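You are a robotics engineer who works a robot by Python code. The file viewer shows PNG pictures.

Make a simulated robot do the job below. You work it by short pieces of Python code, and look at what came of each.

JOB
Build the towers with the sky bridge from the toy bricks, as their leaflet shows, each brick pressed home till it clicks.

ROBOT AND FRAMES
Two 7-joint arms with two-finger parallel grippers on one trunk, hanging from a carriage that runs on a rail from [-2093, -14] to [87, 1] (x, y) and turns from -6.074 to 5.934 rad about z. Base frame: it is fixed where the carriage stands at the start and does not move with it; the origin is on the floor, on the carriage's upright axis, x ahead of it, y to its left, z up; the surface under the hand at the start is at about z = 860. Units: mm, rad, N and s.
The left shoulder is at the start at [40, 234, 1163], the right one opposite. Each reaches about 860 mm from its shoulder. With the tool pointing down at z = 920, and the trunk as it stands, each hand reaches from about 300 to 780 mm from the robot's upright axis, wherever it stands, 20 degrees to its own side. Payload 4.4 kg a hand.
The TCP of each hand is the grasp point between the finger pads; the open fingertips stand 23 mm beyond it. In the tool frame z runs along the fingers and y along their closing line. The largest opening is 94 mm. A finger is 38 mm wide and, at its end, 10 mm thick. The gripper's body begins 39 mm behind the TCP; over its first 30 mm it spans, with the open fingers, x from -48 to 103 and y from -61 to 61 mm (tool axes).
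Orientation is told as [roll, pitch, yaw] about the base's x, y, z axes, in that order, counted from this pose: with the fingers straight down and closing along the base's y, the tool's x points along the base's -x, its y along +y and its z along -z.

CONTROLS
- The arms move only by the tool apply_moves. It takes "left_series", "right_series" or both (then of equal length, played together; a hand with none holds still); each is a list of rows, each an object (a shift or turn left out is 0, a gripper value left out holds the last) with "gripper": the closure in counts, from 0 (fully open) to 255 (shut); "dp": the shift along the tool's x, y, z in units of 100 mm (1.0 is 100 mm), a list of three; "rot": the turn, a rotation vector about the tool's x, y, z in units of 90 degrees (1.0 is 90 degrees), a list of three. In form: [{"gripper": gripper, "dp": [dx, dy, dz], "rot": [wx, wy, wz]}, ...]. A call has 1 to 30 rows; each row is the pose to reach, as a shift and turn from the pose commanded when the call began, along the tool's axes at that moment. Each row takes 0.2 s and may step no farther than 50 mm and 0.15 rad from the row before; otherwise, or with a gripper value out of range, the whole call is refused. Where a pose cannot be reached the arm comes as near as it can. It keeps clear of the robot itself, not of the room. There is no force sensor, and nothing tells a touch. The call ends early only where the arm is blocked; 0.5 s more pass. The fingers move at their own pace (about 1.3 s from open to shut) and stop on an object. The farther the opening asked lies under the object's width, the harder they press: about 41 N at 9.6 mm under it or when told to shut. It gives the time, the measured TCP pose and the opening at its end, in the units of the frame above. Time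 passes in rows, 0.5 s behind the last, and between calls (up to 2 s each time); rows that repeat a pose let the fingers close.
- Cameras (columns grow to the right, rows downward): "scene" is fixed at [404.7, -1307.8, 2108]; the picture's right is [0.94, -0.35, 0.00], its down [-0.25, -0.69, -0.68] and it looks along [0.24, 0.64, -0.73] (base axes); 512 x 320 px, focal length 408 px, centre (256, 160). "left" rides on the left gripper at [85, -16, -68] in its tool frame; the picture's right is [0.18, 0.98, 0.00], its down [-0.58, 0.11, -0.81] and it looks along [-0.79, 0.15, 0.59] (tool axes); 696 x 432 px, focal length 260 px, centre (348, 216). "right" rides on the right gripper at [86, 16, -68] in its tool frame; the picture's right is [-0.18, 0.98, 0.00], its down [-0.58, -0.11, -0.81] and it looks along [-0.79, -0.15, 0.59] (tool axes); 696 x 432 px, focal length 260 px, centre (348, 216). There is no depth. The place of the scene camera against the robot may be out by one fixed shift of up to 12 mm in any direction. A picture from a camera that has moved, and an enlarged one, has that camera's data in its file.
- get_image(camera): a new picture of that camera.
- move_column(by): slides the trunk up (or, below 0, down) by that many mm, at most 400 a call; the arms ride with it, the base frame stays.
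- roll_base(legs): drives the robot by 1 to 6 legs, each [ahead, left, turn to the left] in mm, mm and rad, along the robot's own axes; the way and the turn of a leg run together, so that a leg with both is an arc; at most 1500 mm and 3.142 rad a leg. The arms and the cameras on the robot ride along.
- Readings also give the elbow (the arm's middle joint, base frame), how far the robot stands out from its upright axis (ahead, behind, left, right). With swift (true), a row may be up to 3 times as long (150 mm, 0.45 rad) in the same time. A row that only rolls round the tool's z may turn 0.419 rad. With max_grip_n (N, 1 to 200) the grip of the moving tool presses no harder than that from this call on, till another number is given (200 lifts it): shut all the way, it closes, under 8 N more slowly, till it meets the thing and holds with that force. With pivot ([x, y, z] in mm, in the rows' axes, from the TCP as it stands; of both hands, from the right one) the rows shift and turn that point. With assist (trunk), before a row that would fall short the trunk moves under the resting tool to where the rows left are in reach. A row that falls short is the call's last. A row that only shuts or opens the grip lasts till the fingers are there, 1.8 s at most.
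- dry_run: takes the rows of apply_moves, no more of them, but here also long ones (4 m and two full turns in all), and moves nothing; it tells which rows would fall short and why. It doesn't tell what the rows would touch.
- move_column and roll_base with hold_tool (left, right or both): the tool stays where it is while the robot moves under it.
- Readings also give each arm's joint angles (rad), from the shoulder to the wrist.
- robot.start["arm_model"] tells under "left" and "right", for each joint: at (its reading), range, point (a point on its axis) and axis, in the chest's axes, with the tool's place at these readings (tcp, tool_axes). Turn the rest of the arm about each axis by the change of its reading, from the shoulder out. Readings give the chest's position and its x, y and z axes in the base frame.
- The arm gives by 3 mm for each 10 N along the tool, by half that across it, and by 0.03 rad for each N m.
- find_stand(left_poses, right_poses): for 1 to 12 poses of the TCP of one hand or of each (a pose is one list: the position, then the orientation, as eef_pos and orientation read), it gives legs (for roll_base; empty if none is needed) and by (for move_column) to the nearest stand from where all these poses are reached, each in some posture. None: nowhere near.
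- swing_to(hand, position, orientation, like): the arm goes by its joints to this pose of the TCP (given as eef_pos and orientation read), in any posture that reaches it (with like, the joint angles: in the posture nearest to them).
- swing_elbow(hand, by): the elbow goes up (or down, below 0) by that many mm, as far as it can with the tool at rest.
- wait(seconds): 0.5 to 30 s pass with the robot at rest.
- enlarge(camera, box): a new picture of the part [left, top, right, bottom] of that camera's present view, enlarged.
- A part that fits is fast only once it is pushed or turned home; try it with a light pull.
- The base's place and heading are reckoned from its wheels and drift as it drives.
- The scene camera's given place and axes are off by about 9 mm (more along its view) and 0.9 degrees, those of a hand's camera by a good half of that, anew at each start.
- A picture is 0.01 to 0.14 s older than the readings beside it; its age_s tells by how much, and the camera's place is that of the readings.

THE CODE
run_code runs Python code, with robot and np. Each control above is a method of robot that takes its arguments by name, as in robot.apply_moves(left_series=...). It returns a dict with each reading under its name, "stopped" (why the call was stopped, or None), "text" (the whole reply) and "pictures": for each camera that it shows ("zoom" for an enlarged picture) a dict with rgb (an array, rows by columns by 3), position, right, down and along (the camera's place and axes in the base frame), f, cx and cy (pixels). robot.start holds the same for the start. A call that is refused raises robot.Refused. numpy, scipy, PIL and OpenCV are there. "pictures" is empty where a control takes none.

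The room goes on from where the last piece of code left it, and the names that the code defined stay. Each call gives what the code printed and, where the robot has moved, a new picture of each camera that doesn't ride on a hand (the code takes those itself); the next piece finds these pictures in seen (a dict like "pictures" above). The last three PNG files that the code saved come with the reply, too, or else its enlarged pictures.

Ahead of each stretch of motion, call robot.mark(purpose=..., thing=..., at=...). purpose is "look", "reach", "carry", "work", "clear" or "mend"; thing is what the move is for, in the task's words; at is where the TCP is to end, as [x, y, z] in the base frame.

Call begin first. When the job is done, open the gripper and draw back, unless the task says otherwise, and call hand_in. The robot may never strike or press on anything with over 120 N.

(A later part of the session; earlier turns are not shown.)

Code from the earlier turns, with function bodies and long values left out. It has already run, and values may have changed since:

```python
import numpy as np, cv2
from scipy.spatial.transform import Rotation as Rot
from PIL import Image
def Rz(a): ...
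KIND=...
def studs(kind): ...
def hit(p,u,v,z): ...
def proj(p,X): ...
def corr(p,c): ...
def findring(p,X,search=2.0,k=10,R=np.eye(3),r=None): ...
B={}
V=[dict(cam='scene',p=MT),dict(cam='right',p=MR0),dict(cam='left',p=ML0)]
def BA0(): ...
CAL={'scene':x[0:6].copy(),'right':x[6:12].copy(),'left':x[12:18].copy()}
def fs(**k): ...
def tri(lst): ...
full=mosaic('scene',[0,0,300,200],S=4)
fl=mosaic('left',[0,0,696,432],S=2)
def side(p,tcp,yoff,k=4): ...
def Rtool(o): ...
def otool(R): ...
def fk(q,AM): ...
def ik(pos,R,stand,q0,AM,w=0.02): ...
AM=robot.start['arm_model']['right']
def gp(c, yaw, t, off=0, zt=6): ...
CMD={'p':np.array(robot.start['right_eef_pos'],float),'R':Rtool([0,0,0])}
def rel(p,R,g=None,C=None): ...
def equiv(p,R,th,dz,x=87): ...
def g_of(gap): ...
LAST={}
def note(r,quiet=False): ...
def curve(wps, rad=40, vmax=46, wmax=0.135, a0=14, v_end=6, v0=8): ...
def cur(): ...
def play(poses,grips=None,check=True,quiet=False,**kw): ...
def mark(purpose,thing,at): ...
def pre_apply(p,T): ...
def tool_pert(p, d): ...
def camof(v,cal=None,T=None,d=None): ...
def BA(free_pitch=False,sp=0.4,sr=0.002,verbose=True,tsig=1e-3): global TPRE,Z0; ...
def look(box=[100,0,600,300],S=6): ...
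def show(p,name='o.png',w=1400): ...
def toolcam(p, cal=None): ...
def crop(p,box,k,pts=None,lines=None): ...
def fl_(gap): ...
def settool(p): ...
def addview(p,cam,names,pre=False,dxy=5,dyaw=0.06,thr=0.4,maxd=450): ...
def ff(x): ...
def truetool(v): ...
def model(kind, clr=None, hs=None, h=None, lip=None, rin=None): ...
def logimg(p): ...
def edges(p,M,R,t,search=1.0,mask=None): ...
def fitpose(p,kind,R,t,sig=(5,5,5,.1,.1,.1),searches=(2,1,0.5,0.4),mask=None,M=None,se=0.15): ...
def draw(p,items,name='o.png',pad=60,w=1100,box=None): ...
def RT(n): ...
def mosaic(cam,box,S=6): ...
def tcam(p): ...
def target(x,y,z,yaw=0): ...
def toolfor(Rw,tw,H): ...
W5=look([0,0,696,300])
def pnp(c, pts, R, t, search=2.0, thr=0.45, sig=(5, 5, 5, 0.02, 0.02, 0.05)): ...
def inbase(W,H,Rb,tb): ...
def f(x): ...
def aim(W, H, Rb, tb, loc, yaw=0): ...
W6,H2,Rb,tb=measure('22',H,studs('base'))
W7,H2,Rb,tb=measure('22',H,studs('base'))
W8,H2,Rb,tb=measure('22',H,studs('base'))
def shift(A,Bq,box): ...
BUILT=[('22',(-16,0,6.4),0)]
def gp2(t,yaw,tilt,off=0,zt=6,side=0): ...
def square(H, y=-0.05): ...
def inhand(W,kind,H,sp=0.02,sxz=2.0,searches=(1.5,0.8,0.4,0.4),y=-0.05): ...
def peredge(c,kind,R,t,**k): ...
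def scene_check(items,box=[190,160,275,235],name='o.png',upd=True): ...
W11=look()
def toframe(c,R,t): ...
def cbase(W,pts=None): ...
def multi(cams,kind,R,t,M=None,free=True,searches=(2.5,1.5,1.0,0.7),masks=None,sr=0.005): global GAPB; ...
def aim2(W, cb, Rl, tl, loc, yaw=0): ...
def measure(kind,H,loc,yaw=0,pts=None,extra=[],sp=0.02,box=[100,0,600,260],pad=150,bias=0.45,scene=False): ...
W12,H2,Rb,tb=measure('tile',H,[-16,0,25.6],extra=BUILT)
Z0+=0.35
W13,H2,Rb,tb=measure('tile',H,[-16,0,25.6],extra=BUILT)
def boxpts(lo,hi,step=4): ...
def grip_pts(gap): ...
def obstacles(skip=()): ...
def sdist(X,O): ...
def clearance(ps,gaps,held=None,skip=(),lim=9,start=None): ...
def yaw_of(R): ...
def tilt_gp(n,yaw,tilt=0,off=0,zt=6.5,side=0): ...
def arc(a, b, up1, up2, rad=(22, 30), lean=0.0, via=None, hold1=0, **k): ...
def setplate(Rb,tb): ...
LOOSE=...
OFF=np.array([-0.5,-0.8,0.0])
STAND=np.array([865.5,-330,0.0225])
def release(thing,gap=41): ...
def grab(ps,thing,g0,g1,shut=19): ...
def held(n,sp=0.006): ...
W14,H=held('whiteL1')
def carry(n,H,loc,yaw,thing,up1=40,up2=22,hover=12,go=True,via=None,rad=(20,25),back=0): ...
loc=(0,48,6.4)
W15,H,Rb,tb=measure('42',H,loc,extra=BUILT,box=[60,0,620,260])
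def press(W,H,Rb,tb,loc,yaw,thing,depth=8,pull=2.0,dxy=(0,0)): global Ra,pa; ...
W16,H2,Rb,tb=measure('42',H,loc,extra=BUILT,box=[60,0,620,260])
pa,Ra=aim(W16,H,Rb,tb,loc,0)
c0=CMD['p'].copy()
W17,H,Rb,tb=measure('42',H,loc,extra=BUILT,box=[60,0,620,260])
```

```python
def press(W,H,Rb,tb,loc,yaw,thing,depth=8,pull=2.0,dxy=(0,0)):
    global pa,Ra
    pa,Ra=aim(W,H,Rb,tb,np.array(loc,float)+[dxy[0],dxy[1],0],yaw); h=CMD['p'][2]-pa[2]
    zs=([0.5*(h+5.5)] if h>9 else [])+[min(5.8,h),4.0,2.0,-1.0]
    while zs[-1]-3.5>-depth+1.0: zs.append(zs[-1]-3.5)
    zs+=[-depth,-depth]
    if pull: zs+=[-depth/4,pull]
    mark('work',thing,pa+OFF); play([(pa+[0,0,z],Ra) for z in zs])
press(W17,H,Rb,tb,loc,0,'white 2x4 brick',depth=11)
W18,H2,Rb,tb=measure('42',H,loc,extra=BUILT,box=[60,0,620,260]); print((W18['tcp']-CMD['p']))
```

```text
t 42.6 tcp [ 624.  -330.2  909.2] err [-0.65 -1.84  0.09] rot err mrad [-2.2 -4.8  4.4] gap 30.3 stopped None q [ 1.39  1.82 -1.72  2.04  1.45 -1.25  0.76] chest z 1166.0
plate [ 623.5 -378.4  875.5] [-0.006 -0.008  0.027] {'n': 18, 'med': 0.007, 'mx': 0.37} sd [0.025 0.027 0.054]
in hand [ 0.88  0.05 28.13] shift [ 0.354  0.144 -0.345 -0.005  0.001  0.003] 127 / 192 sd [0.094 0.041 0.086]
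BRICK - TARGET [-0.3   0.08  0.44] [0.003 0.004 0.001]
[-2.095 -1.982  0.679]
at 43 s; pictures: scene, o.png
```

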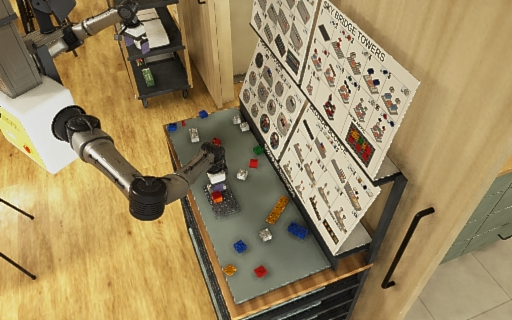

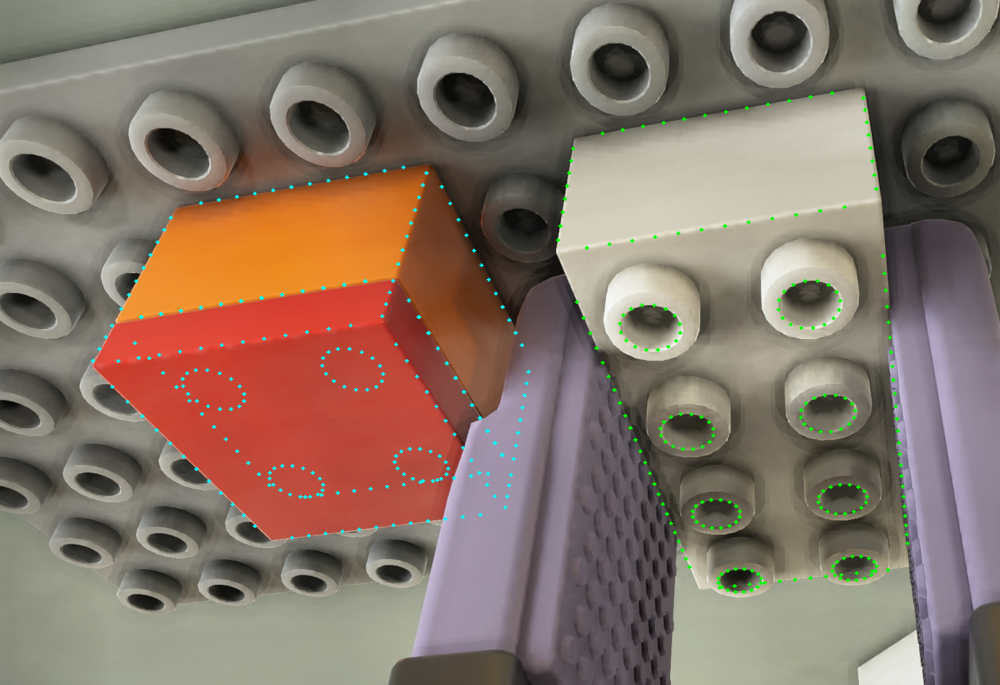

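```python
BUILT.append(('42',loc,0))
OFF=np.array([-0.8,-1.1,0.0])
pg,Rg=tilt_gp('whiteL2',B['whiteL2']['pose'][2]-np.pi/2)
ps=arc((pa,Ra),(pg-OFF,Rg),42,48,rad=(14,25),v_end=4)
n=len(ps); clearance(ps,np.interp(np.arange(n),[3,n-5],[39,80]),start=(pa,Ra))
release('white 2x4 brick',39)
grab(ps,'white 2x4 brick',39,80,shut=50)
W19,H=held('whiteL2')
cs=scene_check(BUILT)
```

```text
rows 11 clearances {('finger', 'plate'): (5.1, 0.3), ('finger', 'built0'): (2.8, 0.3), ('finger', 'built0 studs'): (5.7, 0.3), ('finger', 'built1'): (2.8, 0.3), ('finger', 'built2'): (3.7, 0.3), ('finger', 'built2 studs'): (5.8, 1.3), ('finger', 'whiteL2'): (8.4, 11), ('finger', 'mat'): (6.5, 11)}
t 46.9 tcp [621.8 -17.5 902.7] err [ 0.78 -2.58  0.12] rot err mrad [ 5.  -0.6  7.2] gap 62.4 stopped None q [ 1.42  1.06 -1.67  2.03  1.4  -1.39  1.65] chest z 1160.8
studs [-1.66  0.11 29.95] 7 0.017
expected [-0.   -0.05 29.5 ] in hand [-0.62  0.18 29.26] 145 / 226 [0.261 0.986 0.699 0.005 0.003 0.001]
plate [ 623.834 -378.502  873.083] 0.0246 42 0.037
22 (-16, 0, 6.4) []
42 (0, 48, 6.4) [[0.1, -0.08], [-0.07, -0.17], [0.07, 0.06], [0.04, -0.06], [0.03, 0.05], [0.13, 0.12], [-0.11, 0.05], [0.1, -0.08]]
at 47 s; pictures: scene, o2.png, o.png
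```

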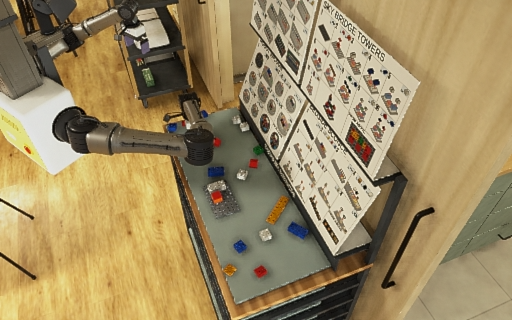

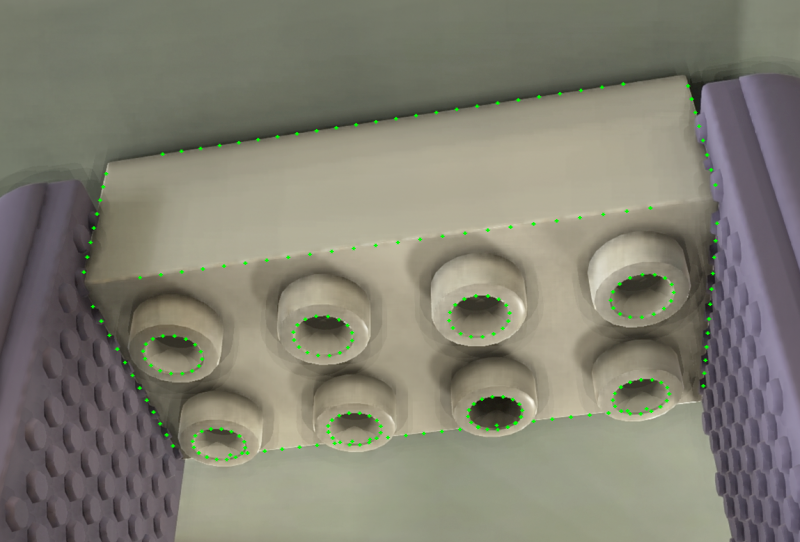

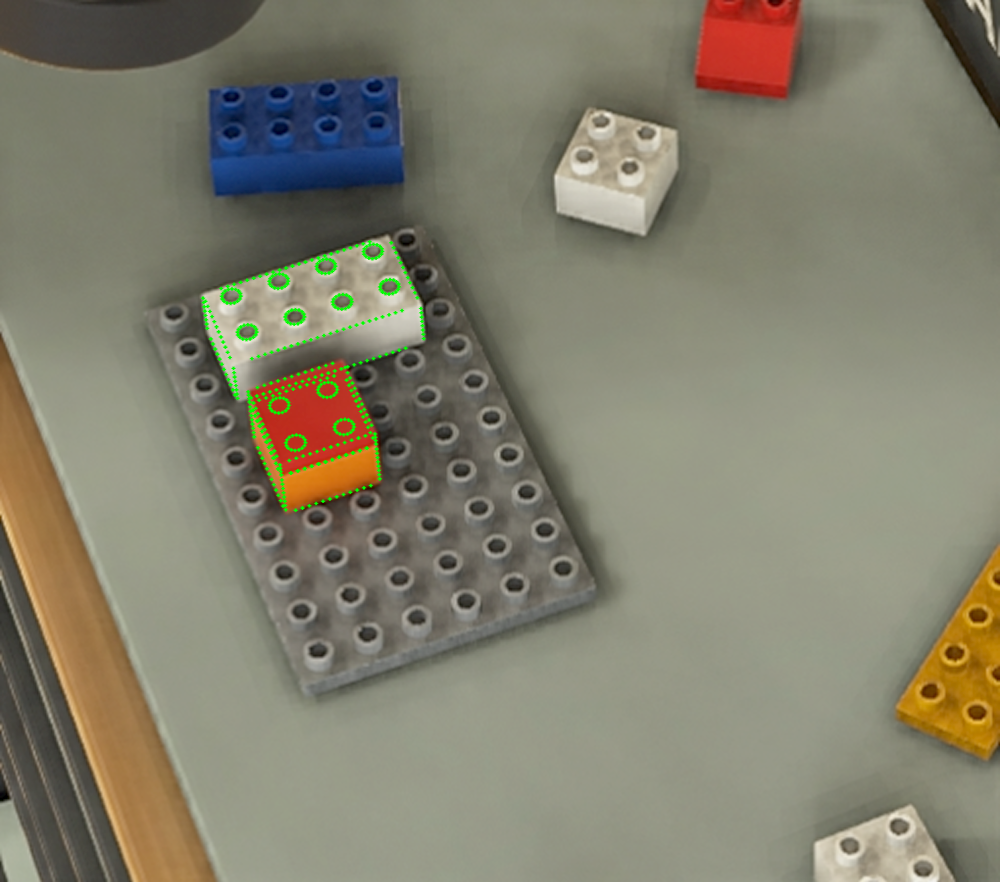

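```python
def carry(n,H,loc,yaw,thing,up1=40,up2=22,hover=8.5,go=True,via=None,rad=(20,25),gap=30.5):
    Rw,tw=target(*loc,yaw); pt,Rt=toolfor(Rw,tw,H); ph=pt+[0,0,hover]-OFF
    ps=arc(cur(),(ph+[0,0,9],Rt),up1,up2-6,rad=rad,via=via,v_end=7)+[(ph+[0,0,z],Rt) for z in(4.5,2,0.7,0)]
    print('tool',pt,otool(Rt)); clearance(ps,gap,held=(B[n]['kind'],H),skip=(n,))
    if go:
        LOOSE.remove(n); mark('carry',thing,pt); play(ps)
    return ps
def scene_held(kind,W,H,Rb,tb,box=[190,150,275,235],items=None,half=80):
    Rl=Rb.T@W['Rt']@H[0]; tl=Rb.T@(W['Rt']@H[1]+W['tcp']-tb)
    S=mosaic('scene',box); cs=camof(dict(cam='scene',p=S,pre=True))
    Rs,ts,i1=pnp(cs,studs('base'),*RT('base'),search=2.5,thr=0.33,sig=(3,3,.01,1e-4,1e-4,.05)); s=toframe(cs,Rs,ts); print('scene plate',ts.round(2),i1['n'],i1['med'])
    d=Rb.T@(W['Rt']@H[1]+W['tcp']-corr(W,CAL['right'])['position']); d/=np.linalg.norm(d); out=[]
    for X in studs(kind)@Rl.T+tl:
        Y,sc=findring(s,X,search=2.5)
        if Y is not None and sc>0.33:
            uv=proj(s,Y); J=proj(s,X+d)-proj(s,X); out.append(float((uv-proj(s,X))@J/(J@J)))
    print('farther along the hand camera ray by',np.round(out,2))
    u=proj(s,tl).astype(int)
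    draw(s,[(kind,Rl,tl,(0,255,0))],box=(max(0,u[0]-half),max(0,u[1]-half),u[0]+half,u[1]+half),w=800,name='o2.png')
    return out,d
loc=(0,-48,6.4)
carry('whiteL2',H,loc,0,'white 2x4 brick',up1=58,up2=44,gap=62.4)
W20,H,Rb,tb=measure('42',H,loc,extra=BUILT,box=[60,0,620,260],bias=0); print((W20['tcp']-CMD['p']))
out,d=scene_held('42',W20,H,Rb,tb)
```

```text
tool [ 624.734 -425.88   908.738] [ 0.003  0.    -1.547]
rows 19 clearances {('brick', 'mat'): (5.0, 0.3), ('brick', 'plate'): (4.4, 19)}
t 50.9 tcp [ 626.5 -427.7  917.6] err [ 0.97 -2.92  0.36] rot err mrad [0.7 0.9 7.9] gap 62.4 stopped None q [ 1.47  1.95 -1.75  1.87  1.53 -1.3   2.01] chest z 1161.1
plate [ 624.5 -379.   872.9] [-0.001  0.005  0.024] {'n': 7, 'med': 0.013, 'mx': 0.08} sd [0.027 0.09  0.225]
in hand [-0.61  0.07 29.32] shift [ 0.147 -0.003 -0.061  0.002  0.003 -0.   ] 163 / 232 sd [0.034 0.078 0.075]
BRICK - TARGET [-0.22 -0.84  8.64] [ 0.003 -0.003  0.006]
[-0.109 -2.415  0.073]
scene plate [ 623.85 -378.52  873.08] 11 0.063
farther along the hand camera ray by [0.32 0.5  0.21 0.25]
at 51 s; pictures: scene, o.png, o2.png
```

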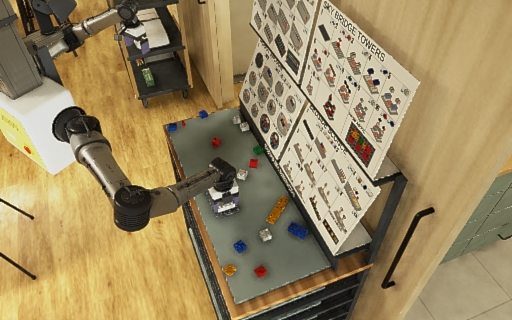

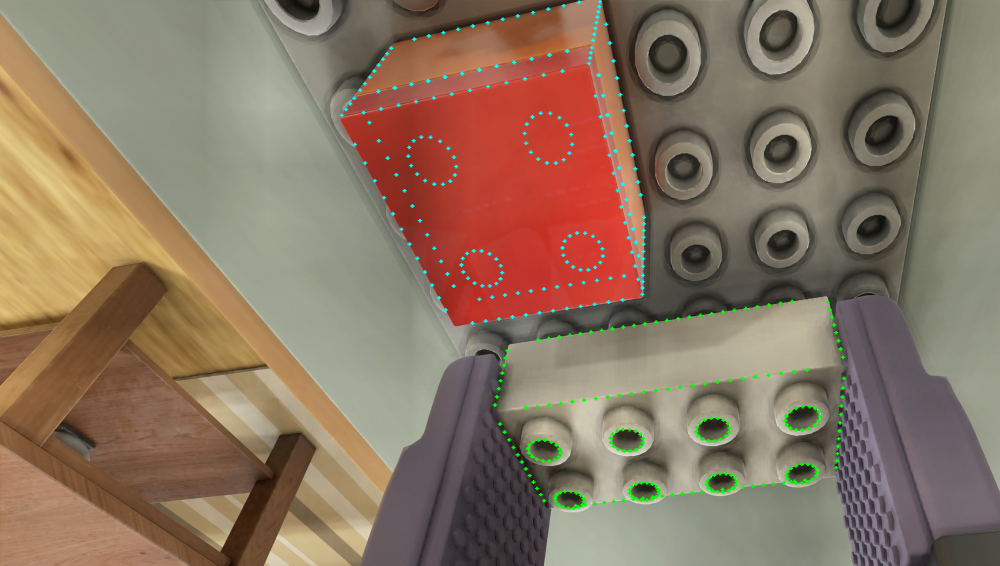

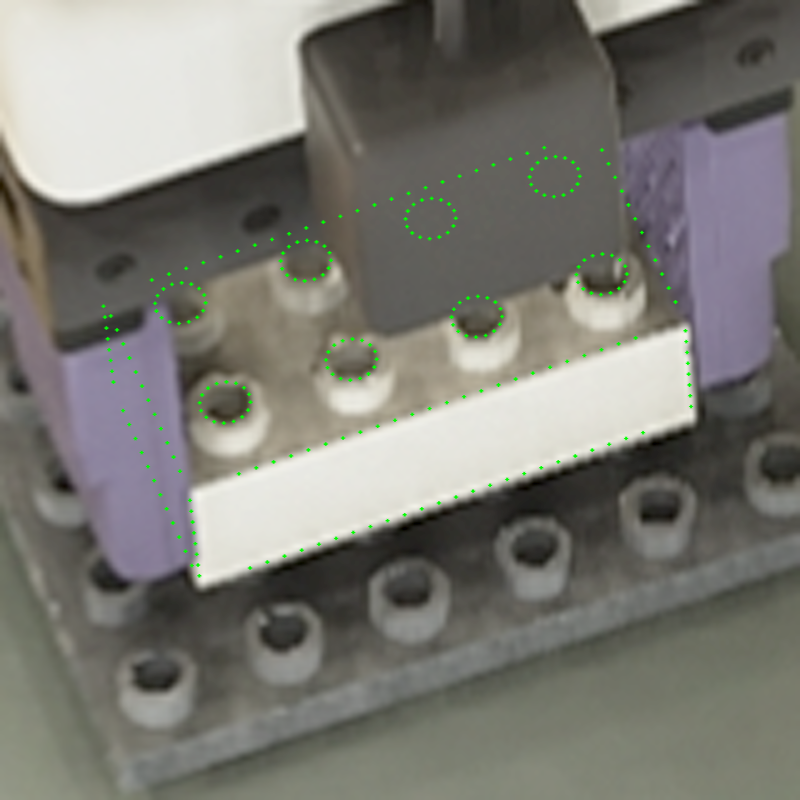

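```python
def nudge(W,H,Rb,tb,loc,yaw,thing,h=5.5):
    global pa,Ra
    pa,Ra=aim(W,H,Rb,tb,np.array(loc,float),yaw); print('correction',(pa+[0,0,h]-CMD['p']).round(2))
    mark('carry',thing,pa+OFF); play([(pa+[0,0,h+0.8],Ra),(pa+[0,0,h],Ra)])
H=(H[0],H[1]+0.3*W20['Rt'].T@Rb@d)
nudge(W20,H,Rb,tb,loc,0,'white 2x4 brick')
W21,H,Rb,tb=measure('42',H,loc,extra=BUILT,box=[60,0,620,260],bias=-0.3); print((W21['tcp']-CMD['p']))
```

```text
correction [ 0.28  1.13 -2.92]
t 51.5 tcp [ 626.8 -425.2  913.6] err [ 0.99 -1.55 -0.72] rot err mrad [ 3.6 -4.1  4.1] gap 62.4 stopped None q [ 1.46  1.95 -1.75  1.87  1.52 -1.29  2.02] chest z 1161.1
plate [ 625.1 -378.6  872.6] [0.001 0.    0.027] {'n': 8, 'med': 0.021, 'mx': 0.07} sd [0.022 0.083 0.207]
in hand [-0.54  0.07 29.26] shift [ 0.156  0.258  0.28   0.001  0.004 -0.   ] 162 / 236 sd [0.033 0.077 0.073]
BRICK - TARGET [0.26 0.55 5.91] [ 0.004  0.    -0.004]
[ 0.681 -1.71   0.007]
at 52 s; pictures: scene, o.png
```

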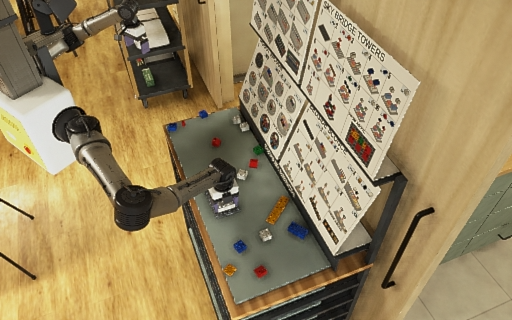

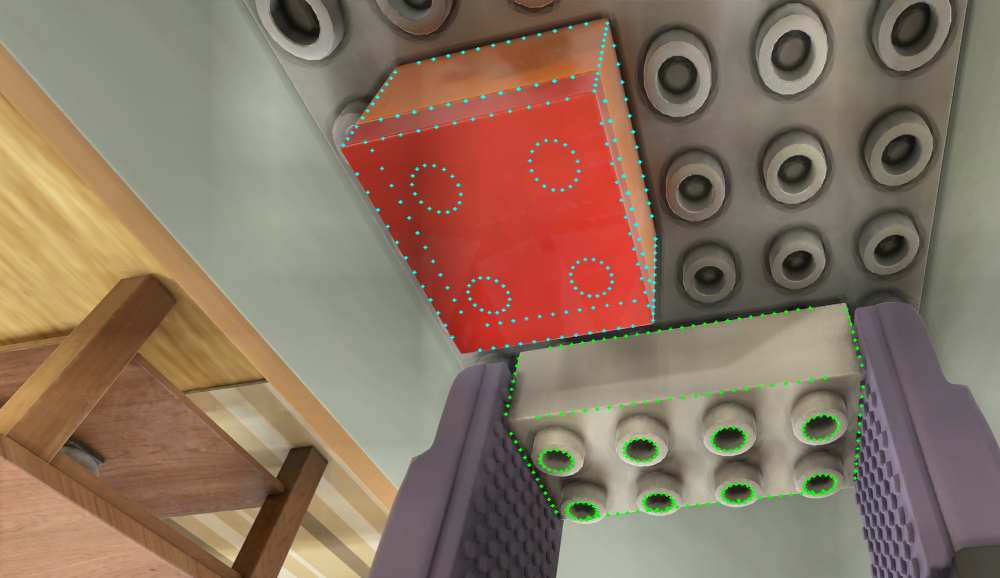

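```python
press(W21,H,Rb,tb,loc,0,'white 2x4 brick',depth=11)
W22,H2,Rb,tb=measure('42',H,loc,extra=BUILT,box=[60,0,620,260],bias=-0.3); print((W22['tcp']-CMD['p']))
```

```text
t 53.9 tcp [ 627.1 -428.2  909.9] err [ 1.54 -4.11 -0.51] rot err mrad [-1.5  1.1  0.7] gap 62.1 stopped None q [ 1.48  1.95 -1.78  1.87  1.51 -1.29  2.03] chest z 1161.3
plate [ 624.6 -380.3  874.4] [-0.003  0.004  0.027] {'n': 9, 'med': 0.019, 'mx': 0.06} sd [0.022 0.055 0.133]
in hand [-0.61  0.09 29.28] shift [ 0.162  0.14   0.205 -0.     0.003 -0.   ] 142 / 222 sd [0.033 0.094 0.08 ]
BRICK - TARGET [-0.19  0.18  0.4 ] [-0.002 -0.001 -0.002]
[ 0.041 -3.01   0.437]
at 54 s; pictures: scene, o.png
```

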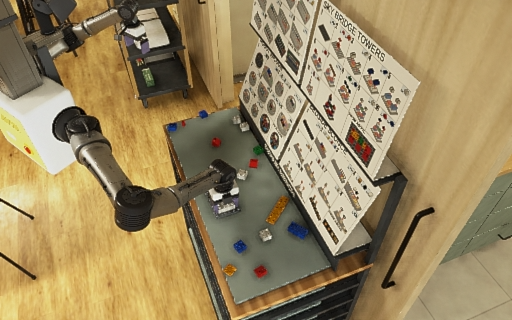

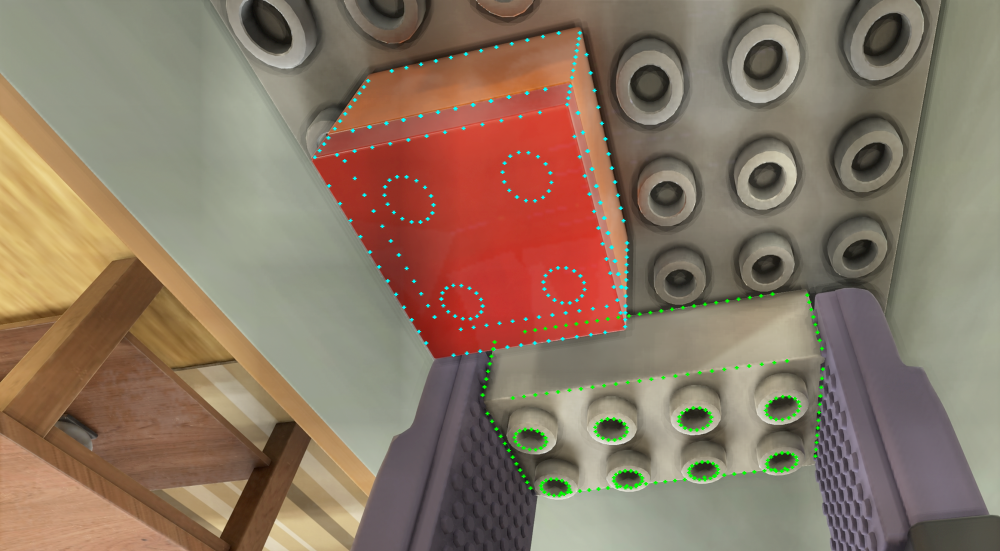

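```python
def visible(C,X,boxes):
    ok=np.ones(len(X),bool)
    for R,t,lo,hi in boxes:
        a=(X-t)@R; d=(C-t)@R-a
        with np.errstate(divide='ignore',invalid='ignore'):
            t1=(lo-a)/d; t2=(hi-a)/d
        ok&=~(np.maximum(np.minimum(t1,t2).max(1),0)<np.minimum(np.maximum(t1,t2).min(1),1))
    return ok
def kbox(k,R,t,m=0.0):
    nx,ny,h=KIND[k]; return (R,np.array(t,float),np.array([-nx*8-m,-ny*8-m,0]),np.array([nx*8+m,ny*8+m,h]))
def refpts(C,extra=()):
    # visible stud tops of the model, in the plate's frame
    X=np.vstack([studs('base')]+[studs(k)@Rz(y).T+l for k,l,y in BUILT])
    boxes=[kbox(k,Rz(y),l) for k,l,y in BUILT]+list(extra)
    d=C-X; d[:,2]=0; d/=np.linalg.norm(d,axis=1)[:,None]
    return X[visible(C,X+1.8*d,boxes)&visible(C,X-1.8*d,boxes)]
def measure(kind,H,loc,yaw=0,sp=0.02,box=[60,0,620,260],pad=150,bias=0.45,thr=0.42,y=-0.05):
    W=look(box); c=corr(W,CAL['right']); R0b,t0b=RT('base')
    H1,i2=inhand(W,kind,H,sp=sp,sxz=1.5,y=y)
    Rt=R0b.T@W['Rt']; tt=R0b.T@(W['tcp']-t0b); g=LAST['right_finger_gap']/2
    ex=[kbox(kind,Rt@H1[0],Rt@H1[1]+tt),(Rt,tt,np.array([-19,g,-40]),np.array([19,g+12,23])),(Rt,tt,np.array([-19,-g-12,-40]),np.array([19,-g,23]))]
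    pts=refpts(R0b.T@(c['position']-t0b),ex)
    Rb,tb,i1=pnp(c,pts,R0b,t0b,search=3.4,thr=thr,sig=(5,5,5,.004,.004,.05))
    tc=tcam(W)['position']; d=H1[1]-tc; d[1]=0; Hb=(H1[0],H1[1]-bias*d/np.linalg.norm(d))
    l,e=inbase(W,Hb,Rb,tb); e[2]=(e[2]-yaw+np.pi/4)%(np.pi/2)-np.pi/4
    print('plate',tb.round(1),Rot.from_matrix(Rb).as_euler('xyz'),{k:i1[k] for k in('n','med','mx')},'of',len(pts),'sd',i1['sd'][:3]); print('in hand',H1[1].round(2),'shift',i2['x'],i2['inl'],'/',i2['n'],'sd',i2['sd'][:3]); print('BRICK - TARGET',(l-loc).round(2),e,'pic tcp-cmd',(W['tcp']-CMD['p']).round(1))
    near=[b for b in BUILT if b[1][2]+KIND[b[0]][2]>loc[2]-21]
    draw(c,[(k,Rb@Rz(y_),tb+Rb@np.array(l_,float),(0,255,255)) for k,l_,y_ in near]+[(kind,W['Rt']@H1[0],W['Rt']@H1[1]+W['tcp'],(0,255,0))],pad=pad,w=1000)
    return W,Hb,Rb,tb
def fingers(n,g0,g1): return np.interp(np.arange(n),[3,max(4,n-5)],[g0,g1])
BUILT.append(('42',loc,0)); B['base']['pose']=np.array([624.3,-379.8,0.026])
OFF=np.array([-0.6,-1.5,0.0])
pg,Rg=tilt_gp('blueL2',B['blueL2']['pose'][2]-np.pi/2,zt=5)
ps=arc((pa,Ra),(pg-OFF,Rg),40,48,rad=(14,22),v_end=4)
clearance(ps,fingers(len(ps),74,78),start=(pa,Ra))
print(robot.dry_run(right_series=[rel(*p) for p in ps])['text'])
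q,e=ik(pg,Rg,[83.8,1.1,1162,0.55],np.array(LAST['right_joint angles']),AM); print(q,e)
```

```text
rows 8 clearances {('finger', 'plate'): (6.6, 0.3), ('finger', 'built3'): (4.8, 0.3), ('finger', 'built3 studs'): (7.7, 0.3), ('finger', 'blueL2'): (7.4, 8), ('finger', 'mat'): (5.0, 8)}
every row is in reach
[ 1.484  1.622 -1.786  2.036  1.436 -1.3    2.832] 2.06711800160327e-06
at 54 s; pictures: scene
```

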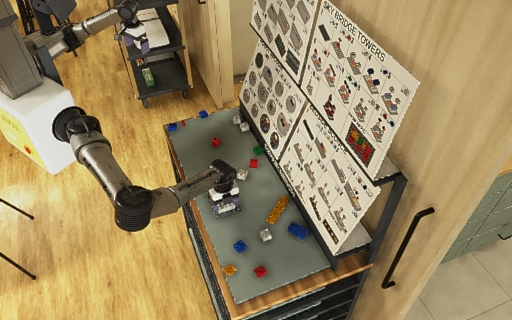

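```python
release('white 2x4 brick',74)
grab(ps,'blue 2x4 brick',74,78,shut=50)
W23,H=held('blueL2')
cs=scene_check(BUILT[2:])
```

```text
t 57.7 tcp [ 647.4 -250.7  902.5] err [ 1.56 -2.74  1.42] rot err mrad [-1.5 -1.6  2.6] gap 62.3 stopped None q [ 1.4   1.62 -1.7   2.04  1.44 -1.3   2.82] chest z 1161.4
no studs operands could not be broadcast together with shapes (0,2) (0,) 
expected [-0.   -0.05 28.  ] in hand [ 1.68  0.06 27.92] 59 / 154 [ 0.099  1.63   0.079  0.005 -0.001 -0.002]
plate [ 623.927 -379.067  873.083] 0.0214 30 0.065
42 (0, 48, 6.4) [[0.08, 0.05], [-0.07, -0.08], [0.01, 0.04], [0.09, 0.13], [0.09, -0.06], [-0.02, -0.06], [-0.02, -0.06], [-0.04, 0.0]]
42 (0, -48, 6.4) [[-0.19, 0.22], [0.02, 0.18], [-0.07, 0.08], [-0.04, 0.06], [-0.09, 0.04], [0.08, 0.08], [0.02, -0.08], [0.09, 0.05]]
at 58 s; pictures: scene, o2.png, o.png
```

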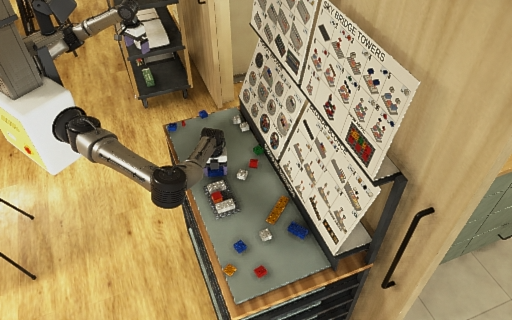

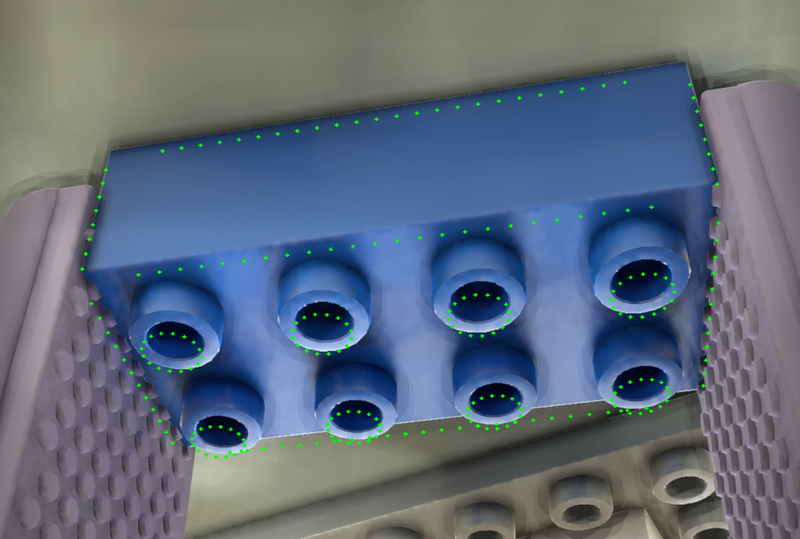

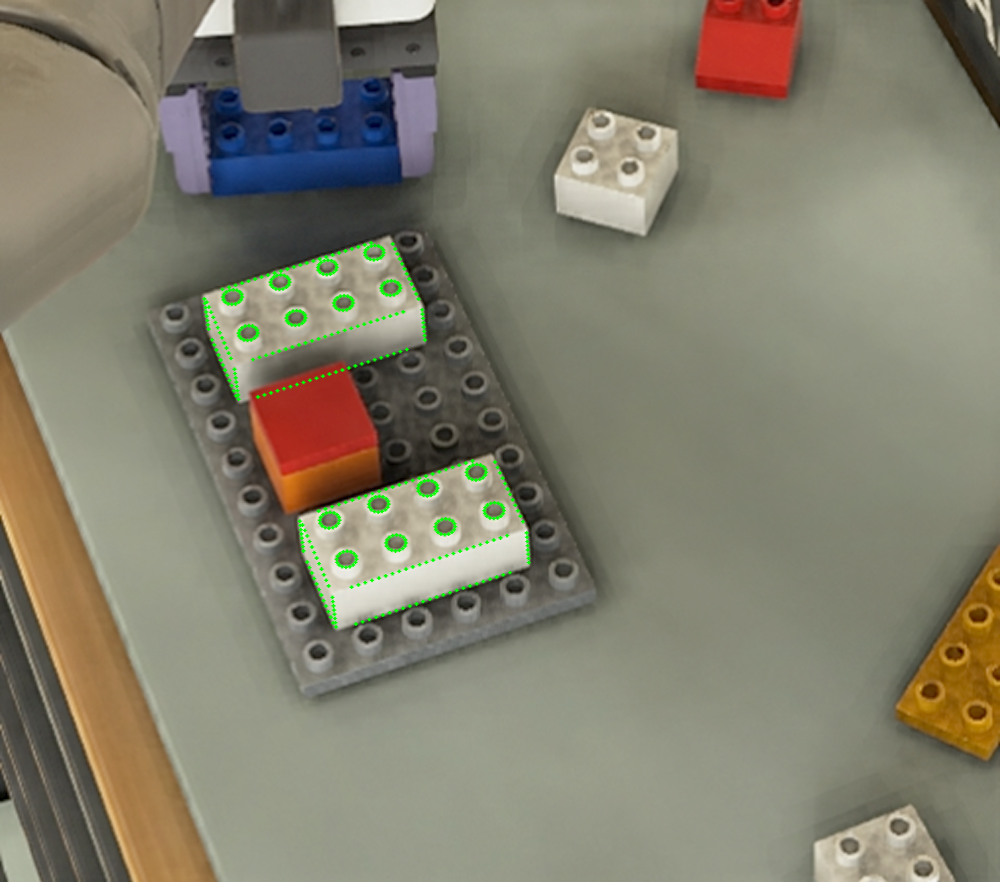

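```python
def refit(W,kind,H0,sp=0.006,y=-0.05):
    tc=tcam(W); d=H0[1]-tc['position']; d[1]=0; d/=np.linalg.norm(d); n=np.array([d[2],0,-d[0]]); best=None
    for a in (-4.5,-3,-1.5,0,1.5,3,4.5):
        try: H,i=inhand(W,kind,(H0[0],H0[1]+a*n),sp=sp,sxz=2.0,y=y)
        except Exception: continue
        if best is None or i['inl']>best[1]['inl']: best=(H,i)
    H,i=inhand(W,kind,best[0],sp=sp,sxz=2.0,y=y)
    print('expected',H0[1].round(2),'in hand',H[1].round(2),i['inl'],'/',i['n'],i['x'])
    if len(studs(kind))>1:
        try:
            k=np.abs(H[0][1]).argmax(); sig=[3,3,3,.003,.003,.003]; sig[k]=0.2
            R1,t1,i=pnp(tc,studs(kind),*H,search=1.2,thr=0.35,sig=sig); print('studs only',t1.round(2),i['n'],i['med'])
        except Exception as e: print('no studs')
    draw(tc,[(kind,*H,(0,255,0))],pad=120,w=800,name='o2.png'); return H
def held(n,sp=0.006,W=None):
    W=W or look([150,0,550,260]); R,t=RT(n)
    return W,refit(W,B[n]['kind'],square((CMD['R'].T@R,CMD['R'].T@(t-CMD['p']-OFF))),sp)
W23,H=held('blueL2',W=W23)
```

```text
expected [-0.   -0.05 28.  ] in hand [ 1.72  0.17 29.5 ] 174 / 236 [0.238 0.001 0.001 0.    0.002 0.001]
studs only [ 1.19  0.13 29.86] 8 0.009
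at 58 s; pictures: o2.png
```

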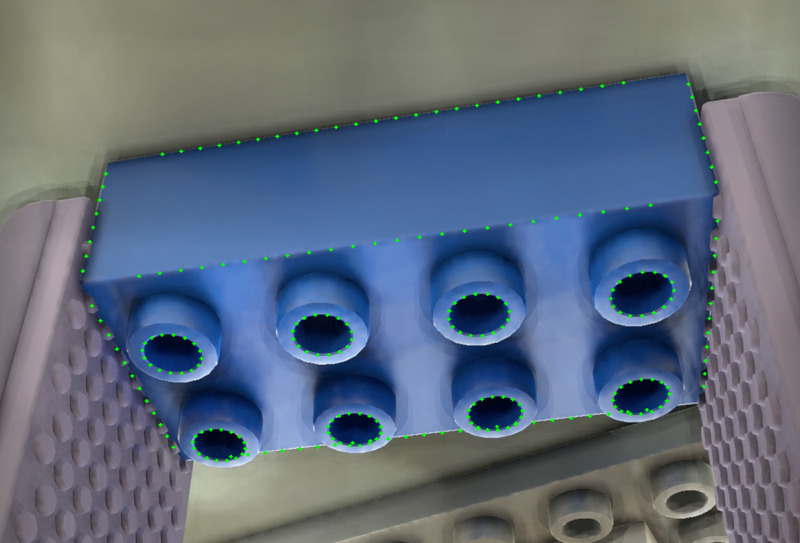

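```python
loc=(0,48,25.6)
carry('blueL2',H,loc,0,'blue 2x4 brick',up1=48,up2=16,gap=62.4,rad=(14,14),hover=8)
W24,H,Rb,tb=measure('42',H,loc,bias=-0.3)
out,d=scene_held('42',W24,H,Rb,tb)
```

```text
tool [ 622.701 -332.77   928.179] [ 0.002 -0.001 -1.551]
rows 10 clearances {('brick', 'mat'): (2.9, 0.3), ('brick', 'built2 studs'): (4.0, 10), ('brick', 'built2'): (8.0, 10)}
t 60.0 tcp [ 624.4 -334.   936.6] err [ 1.1  -2.73  0.42] rot err mrad [-1.  -1.8 -1.4] gap 62.3 stopped None q [ 1.45  1.85 -1.67  2.05  1.5  -1.37  2.31] chest z 1160.9
plate [ 624.  -379.8  872.7] [-0.    -0.     0.021] {'n': 21, 'med': 0.029, 'mx': 0.2} of 21 sd [0.012 0.034 0.036]
in hand [ 1.77  0.17 29.45] shift [ 0.229  0.055  0.047 -0.     0.001  0.002] 151 / 234 sd [0.031 0.076 0.07 ]
BRICK - TARGET [-0.3  -1.15  8.29] [-0.002 -0.002 -0.001] pic tcp-cmd [-0.8 -3.2  0.1]
scene plate [ 623.9  -379.06  873.08] 28 0.048
farther along the hand camera ray by [-0.79 -0.13 -1.23 -0.28  0.24]
at 60 s; pictures: scene, o.png, o2.png
```

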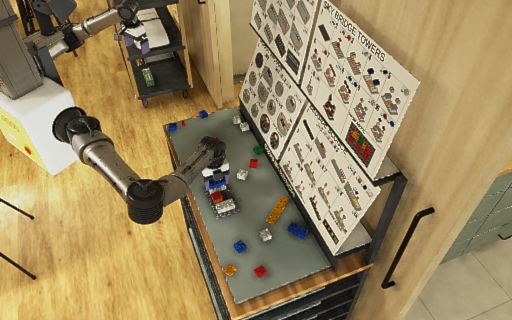

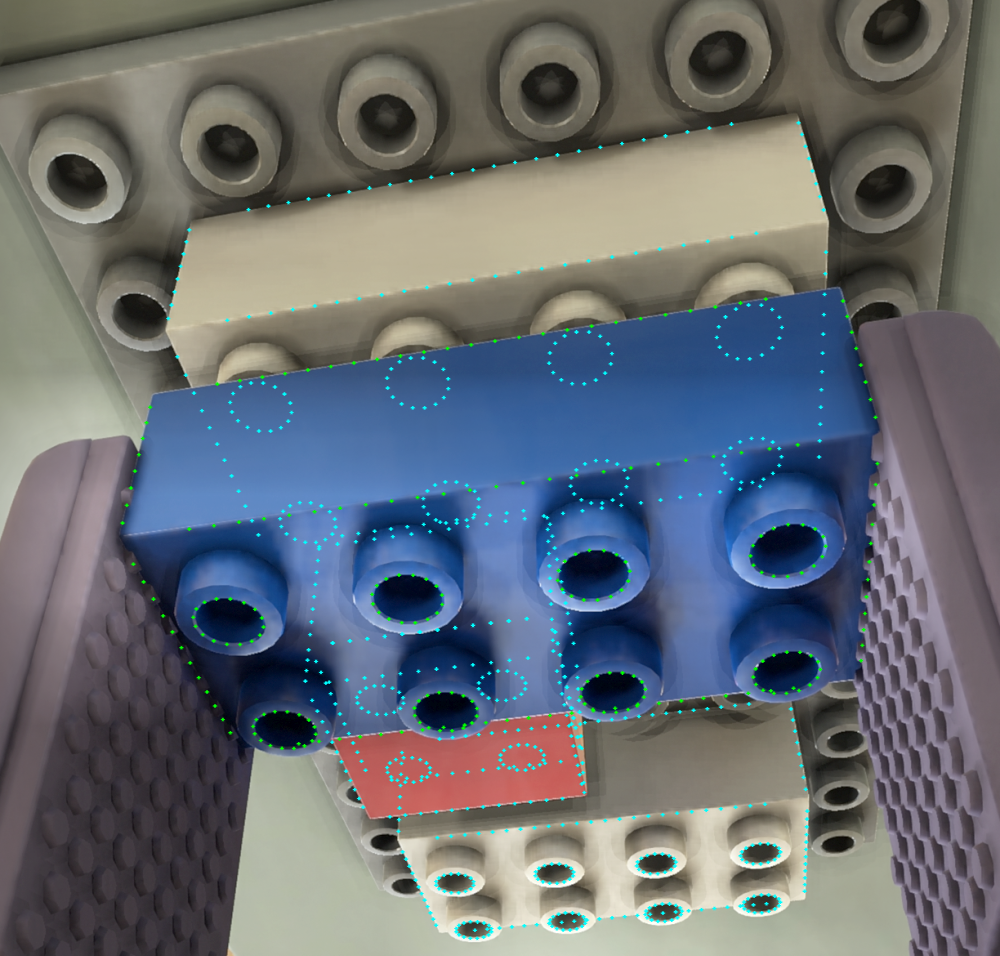

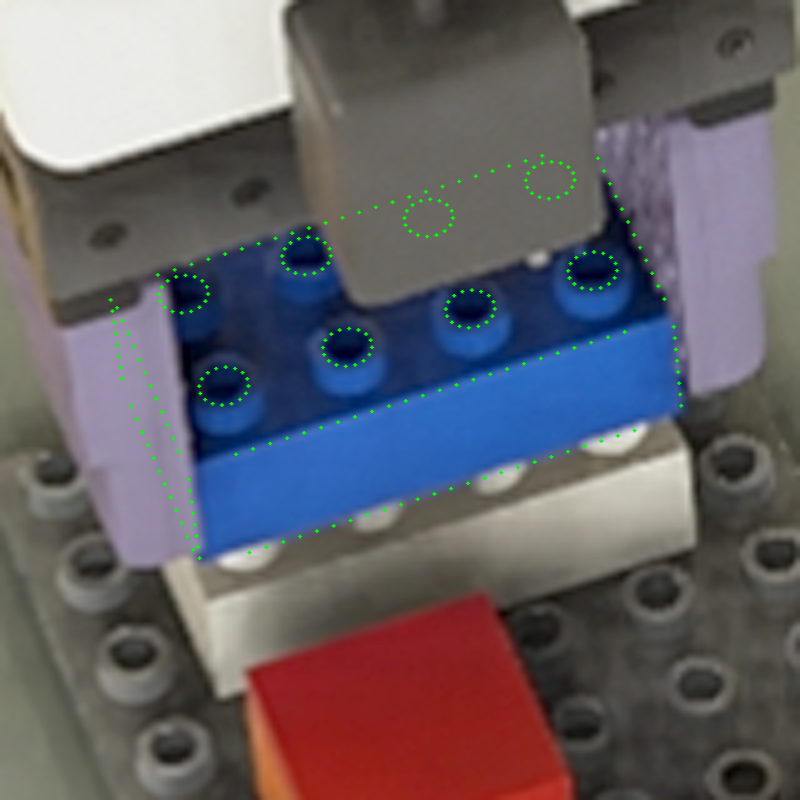

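```python
press(W24,H,Rb,tb,loc,0,'blue 2x4 brick',depth=11,dxy=(0,-0.3))
W25,H2,Rb,tb=measure('42',H,loc,bias=-0.3)
```

```text
t 62.6 tcp [ 623.9 -331.6  930. ] err [ 0.26 -1.14  0.11] rot err mrad [-2.7 -3.8 -2.7] gap 62.3 stopped None q [ 1.43  1.84 -1.67  2.05  1.49 -1.35  2.32] chest z 1160.9
plate [ 625.2 -378.5  875.5] [-0.004  0.001  0.017] {'n': 19, 'med': 0.03, 'mx': 0.22} of 24 sd [0.012 0.034 0.033]
in hand [ 1.76  0.17 29.46] shift [0.227 0.187 0.211 0.    0.001 0.002] 163 / 234 sd [0.032 0.069 0.068]
BRICK - TARGET [ 0.07 -0.29 -0.11] [ 0.003 -0.001  0.002] pic tcp-cmd [ 0.6 -1.8  0.6]
at 63 s; pictures: scene, o.png
```

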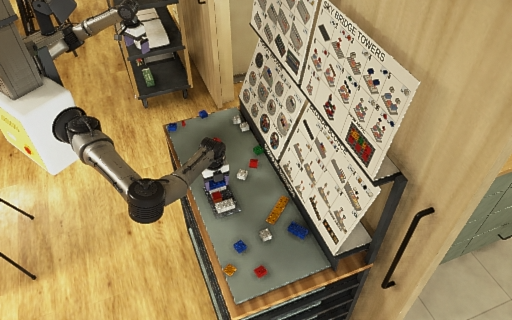

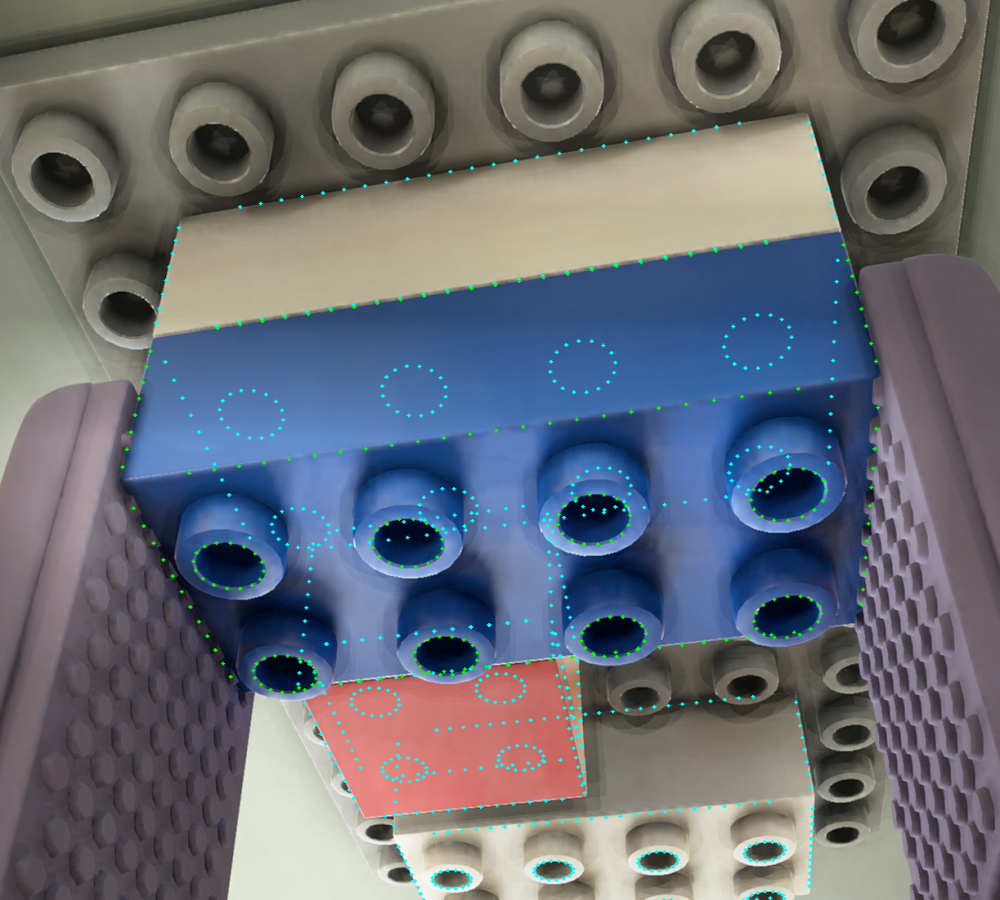

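```python
BUILT.append(('42',loc,0)); B['base']['pose']=np.array([624.5,-378.5,0.019])
OFF=np.array([-0.3,-1.8,0.0])
def trygrasp(n,yaw,tilt,off,zt=3,gap=44,lim=14,up=40,side=0):
    pg,Rg=tilt_gp(n,yaw,tilt,off,zt,side); ps=[(pg-OFF+[0,0,z],Rg) for z in (up*.66,up*.33,0)]
    print(n,'tilt',tilt,'off',off,robot.dry_run(right_series=[rel(*p) for p in ps])['text'][:90],end=' '); clearance(ps,gap,skip=(n,),lim=lim,start=(pg-OFF+[0,0,up],Rg))
for t,o in [(13,4),(15,4),(15,7),(18,4),(18,7)]: trygrasp('blueL1',B['blueL1']['pose'][2],t,o)
```

```text
blueL1 tilt 13 off 4 every row is in reach rows 3 clearances {('finger', 'strip'): (7.7, 3), ('finger', 'leaflet'): (10.7, 1), ('body', 'leaflet'): (1.1, 3), ('finger', 'mat'): (3.0, 3), ('body', 'strip'): (12.4, 3)}
blueL1 tilt 15 off 4 every row is in reach rows 3 clearances {('finger', 'strip'): (8.1, 1), ('finger', 'leaflet'): (11.1, 1), ('body', 'leaflet'): (2.5, 3), ('finger', 'mat'): (3.0, 3), ('body', 'strip'): (13.2, 3)}
blueL1 tilt 15 off 7 every row is in reach rows 3 clearances {('finger', 'strip'): (9.7, 1), ('body', 'leaflet'): (4.1, 3), ('finger', 'leaflet'): (12.7, 1), ('finger', 'mat'): (3.0, 3), ('body', 'strip'): (13.9, 3)}
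blueL1 tilt 18 off 4 every row is in reach rows 3 clearances {('finger', 'strip'): (8.4, 0.3), ('finger', 'leaflet'): (12.0, 1), ('body', 'leaflet'): (4.7, 3), ('finger', 'mat'): (3.0, 3)}
blueL1 tilt 18 off 7 every row is in reach rows 3 clearances {('finger', 'strip'): (10.1, 3), ('body', 'leaflet'): (6.3, 3), ('finger', 'leaflet'): (13.6, 1.3), ('finger', 'mat'): (3.0, 3)}
at 63 s; pictures: scene
```

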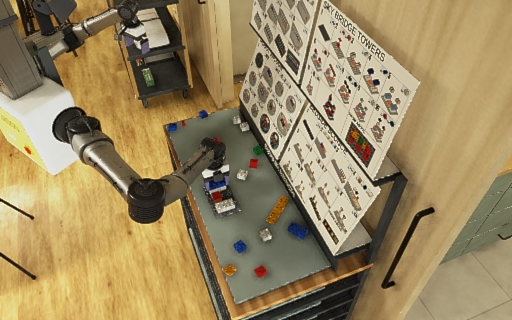

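```python
cR=camof(V[1]); cL=camof(V[2]); cS=camof(V[0]); cS2=camof(V[4]); c1=camof(V[5])
cfl=camof(dict(cam='left',p=fl,pre=True)); cfull=camof(dict(cam='scene',p=full,pre=True))
Rs=Rz(STAND[2]); ts=np.array([STAND[0],STAND[1],Z0])
def st(X): return (Rs.T@(X-ts)).round(1)
X,e=tri([(cS,676,359),(cR,2220,1344)]); print('leaflet corner',st(X),e)
X,e=tri([(cfull,957,384),(cfl,598,462),(cR,2*1842,2*594)]); print('leaflet left corner',st(X),e)
print('foot',[st(hit(cL,1246*1.5,792*1.5,Z0)),st(hit(cL,0,662*1.5,Z0)),st(hit(c1,2*1392,2*168,Z0))])
Image.fromarray(crop(cR,[3300,800,4000,1350],1.5)).save('o.png')
E=mosaic('scene',[300,205,400,280]); cE=camof(dict(cam='scene',p=E,pre=True))
im=cv2.resize(E['rgb'],None,fx=2,fy=2,interpolation=cv2.INTER_CUBIC); im=(255*(im/255.)**0.6).astype(np.uint8)
for (x_,z_),col in [((0,0),(0,255,0)),((0,58),(0,255,255)),((6,66),(255,0,255))]:
    for y_ in range(-470,-200,12):
        q=proj(cE,ts+Rs@[x_,y_,z_])*2; cv2.circle(im,(int(q[0]),int(q[1])),2,col,-1)
Image.fromarray(im).save('o2.png')
```

```text
leaflet corner [ 7.1 -0.  68.2] [np.float64(0.8), np.float64(1.5)]
leaflet left corner [  8.8 420.6  70.5] [np.float64(1.4), np.float64(2.2), np.float64(4.3)]
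foot [array([  0. , 434.6,   0. ]), array([  0.6, -64.1,   0. ]), array([   2.3, -107.2,    0. ])]
at 63 s; pictures: o.png, o2.png
```

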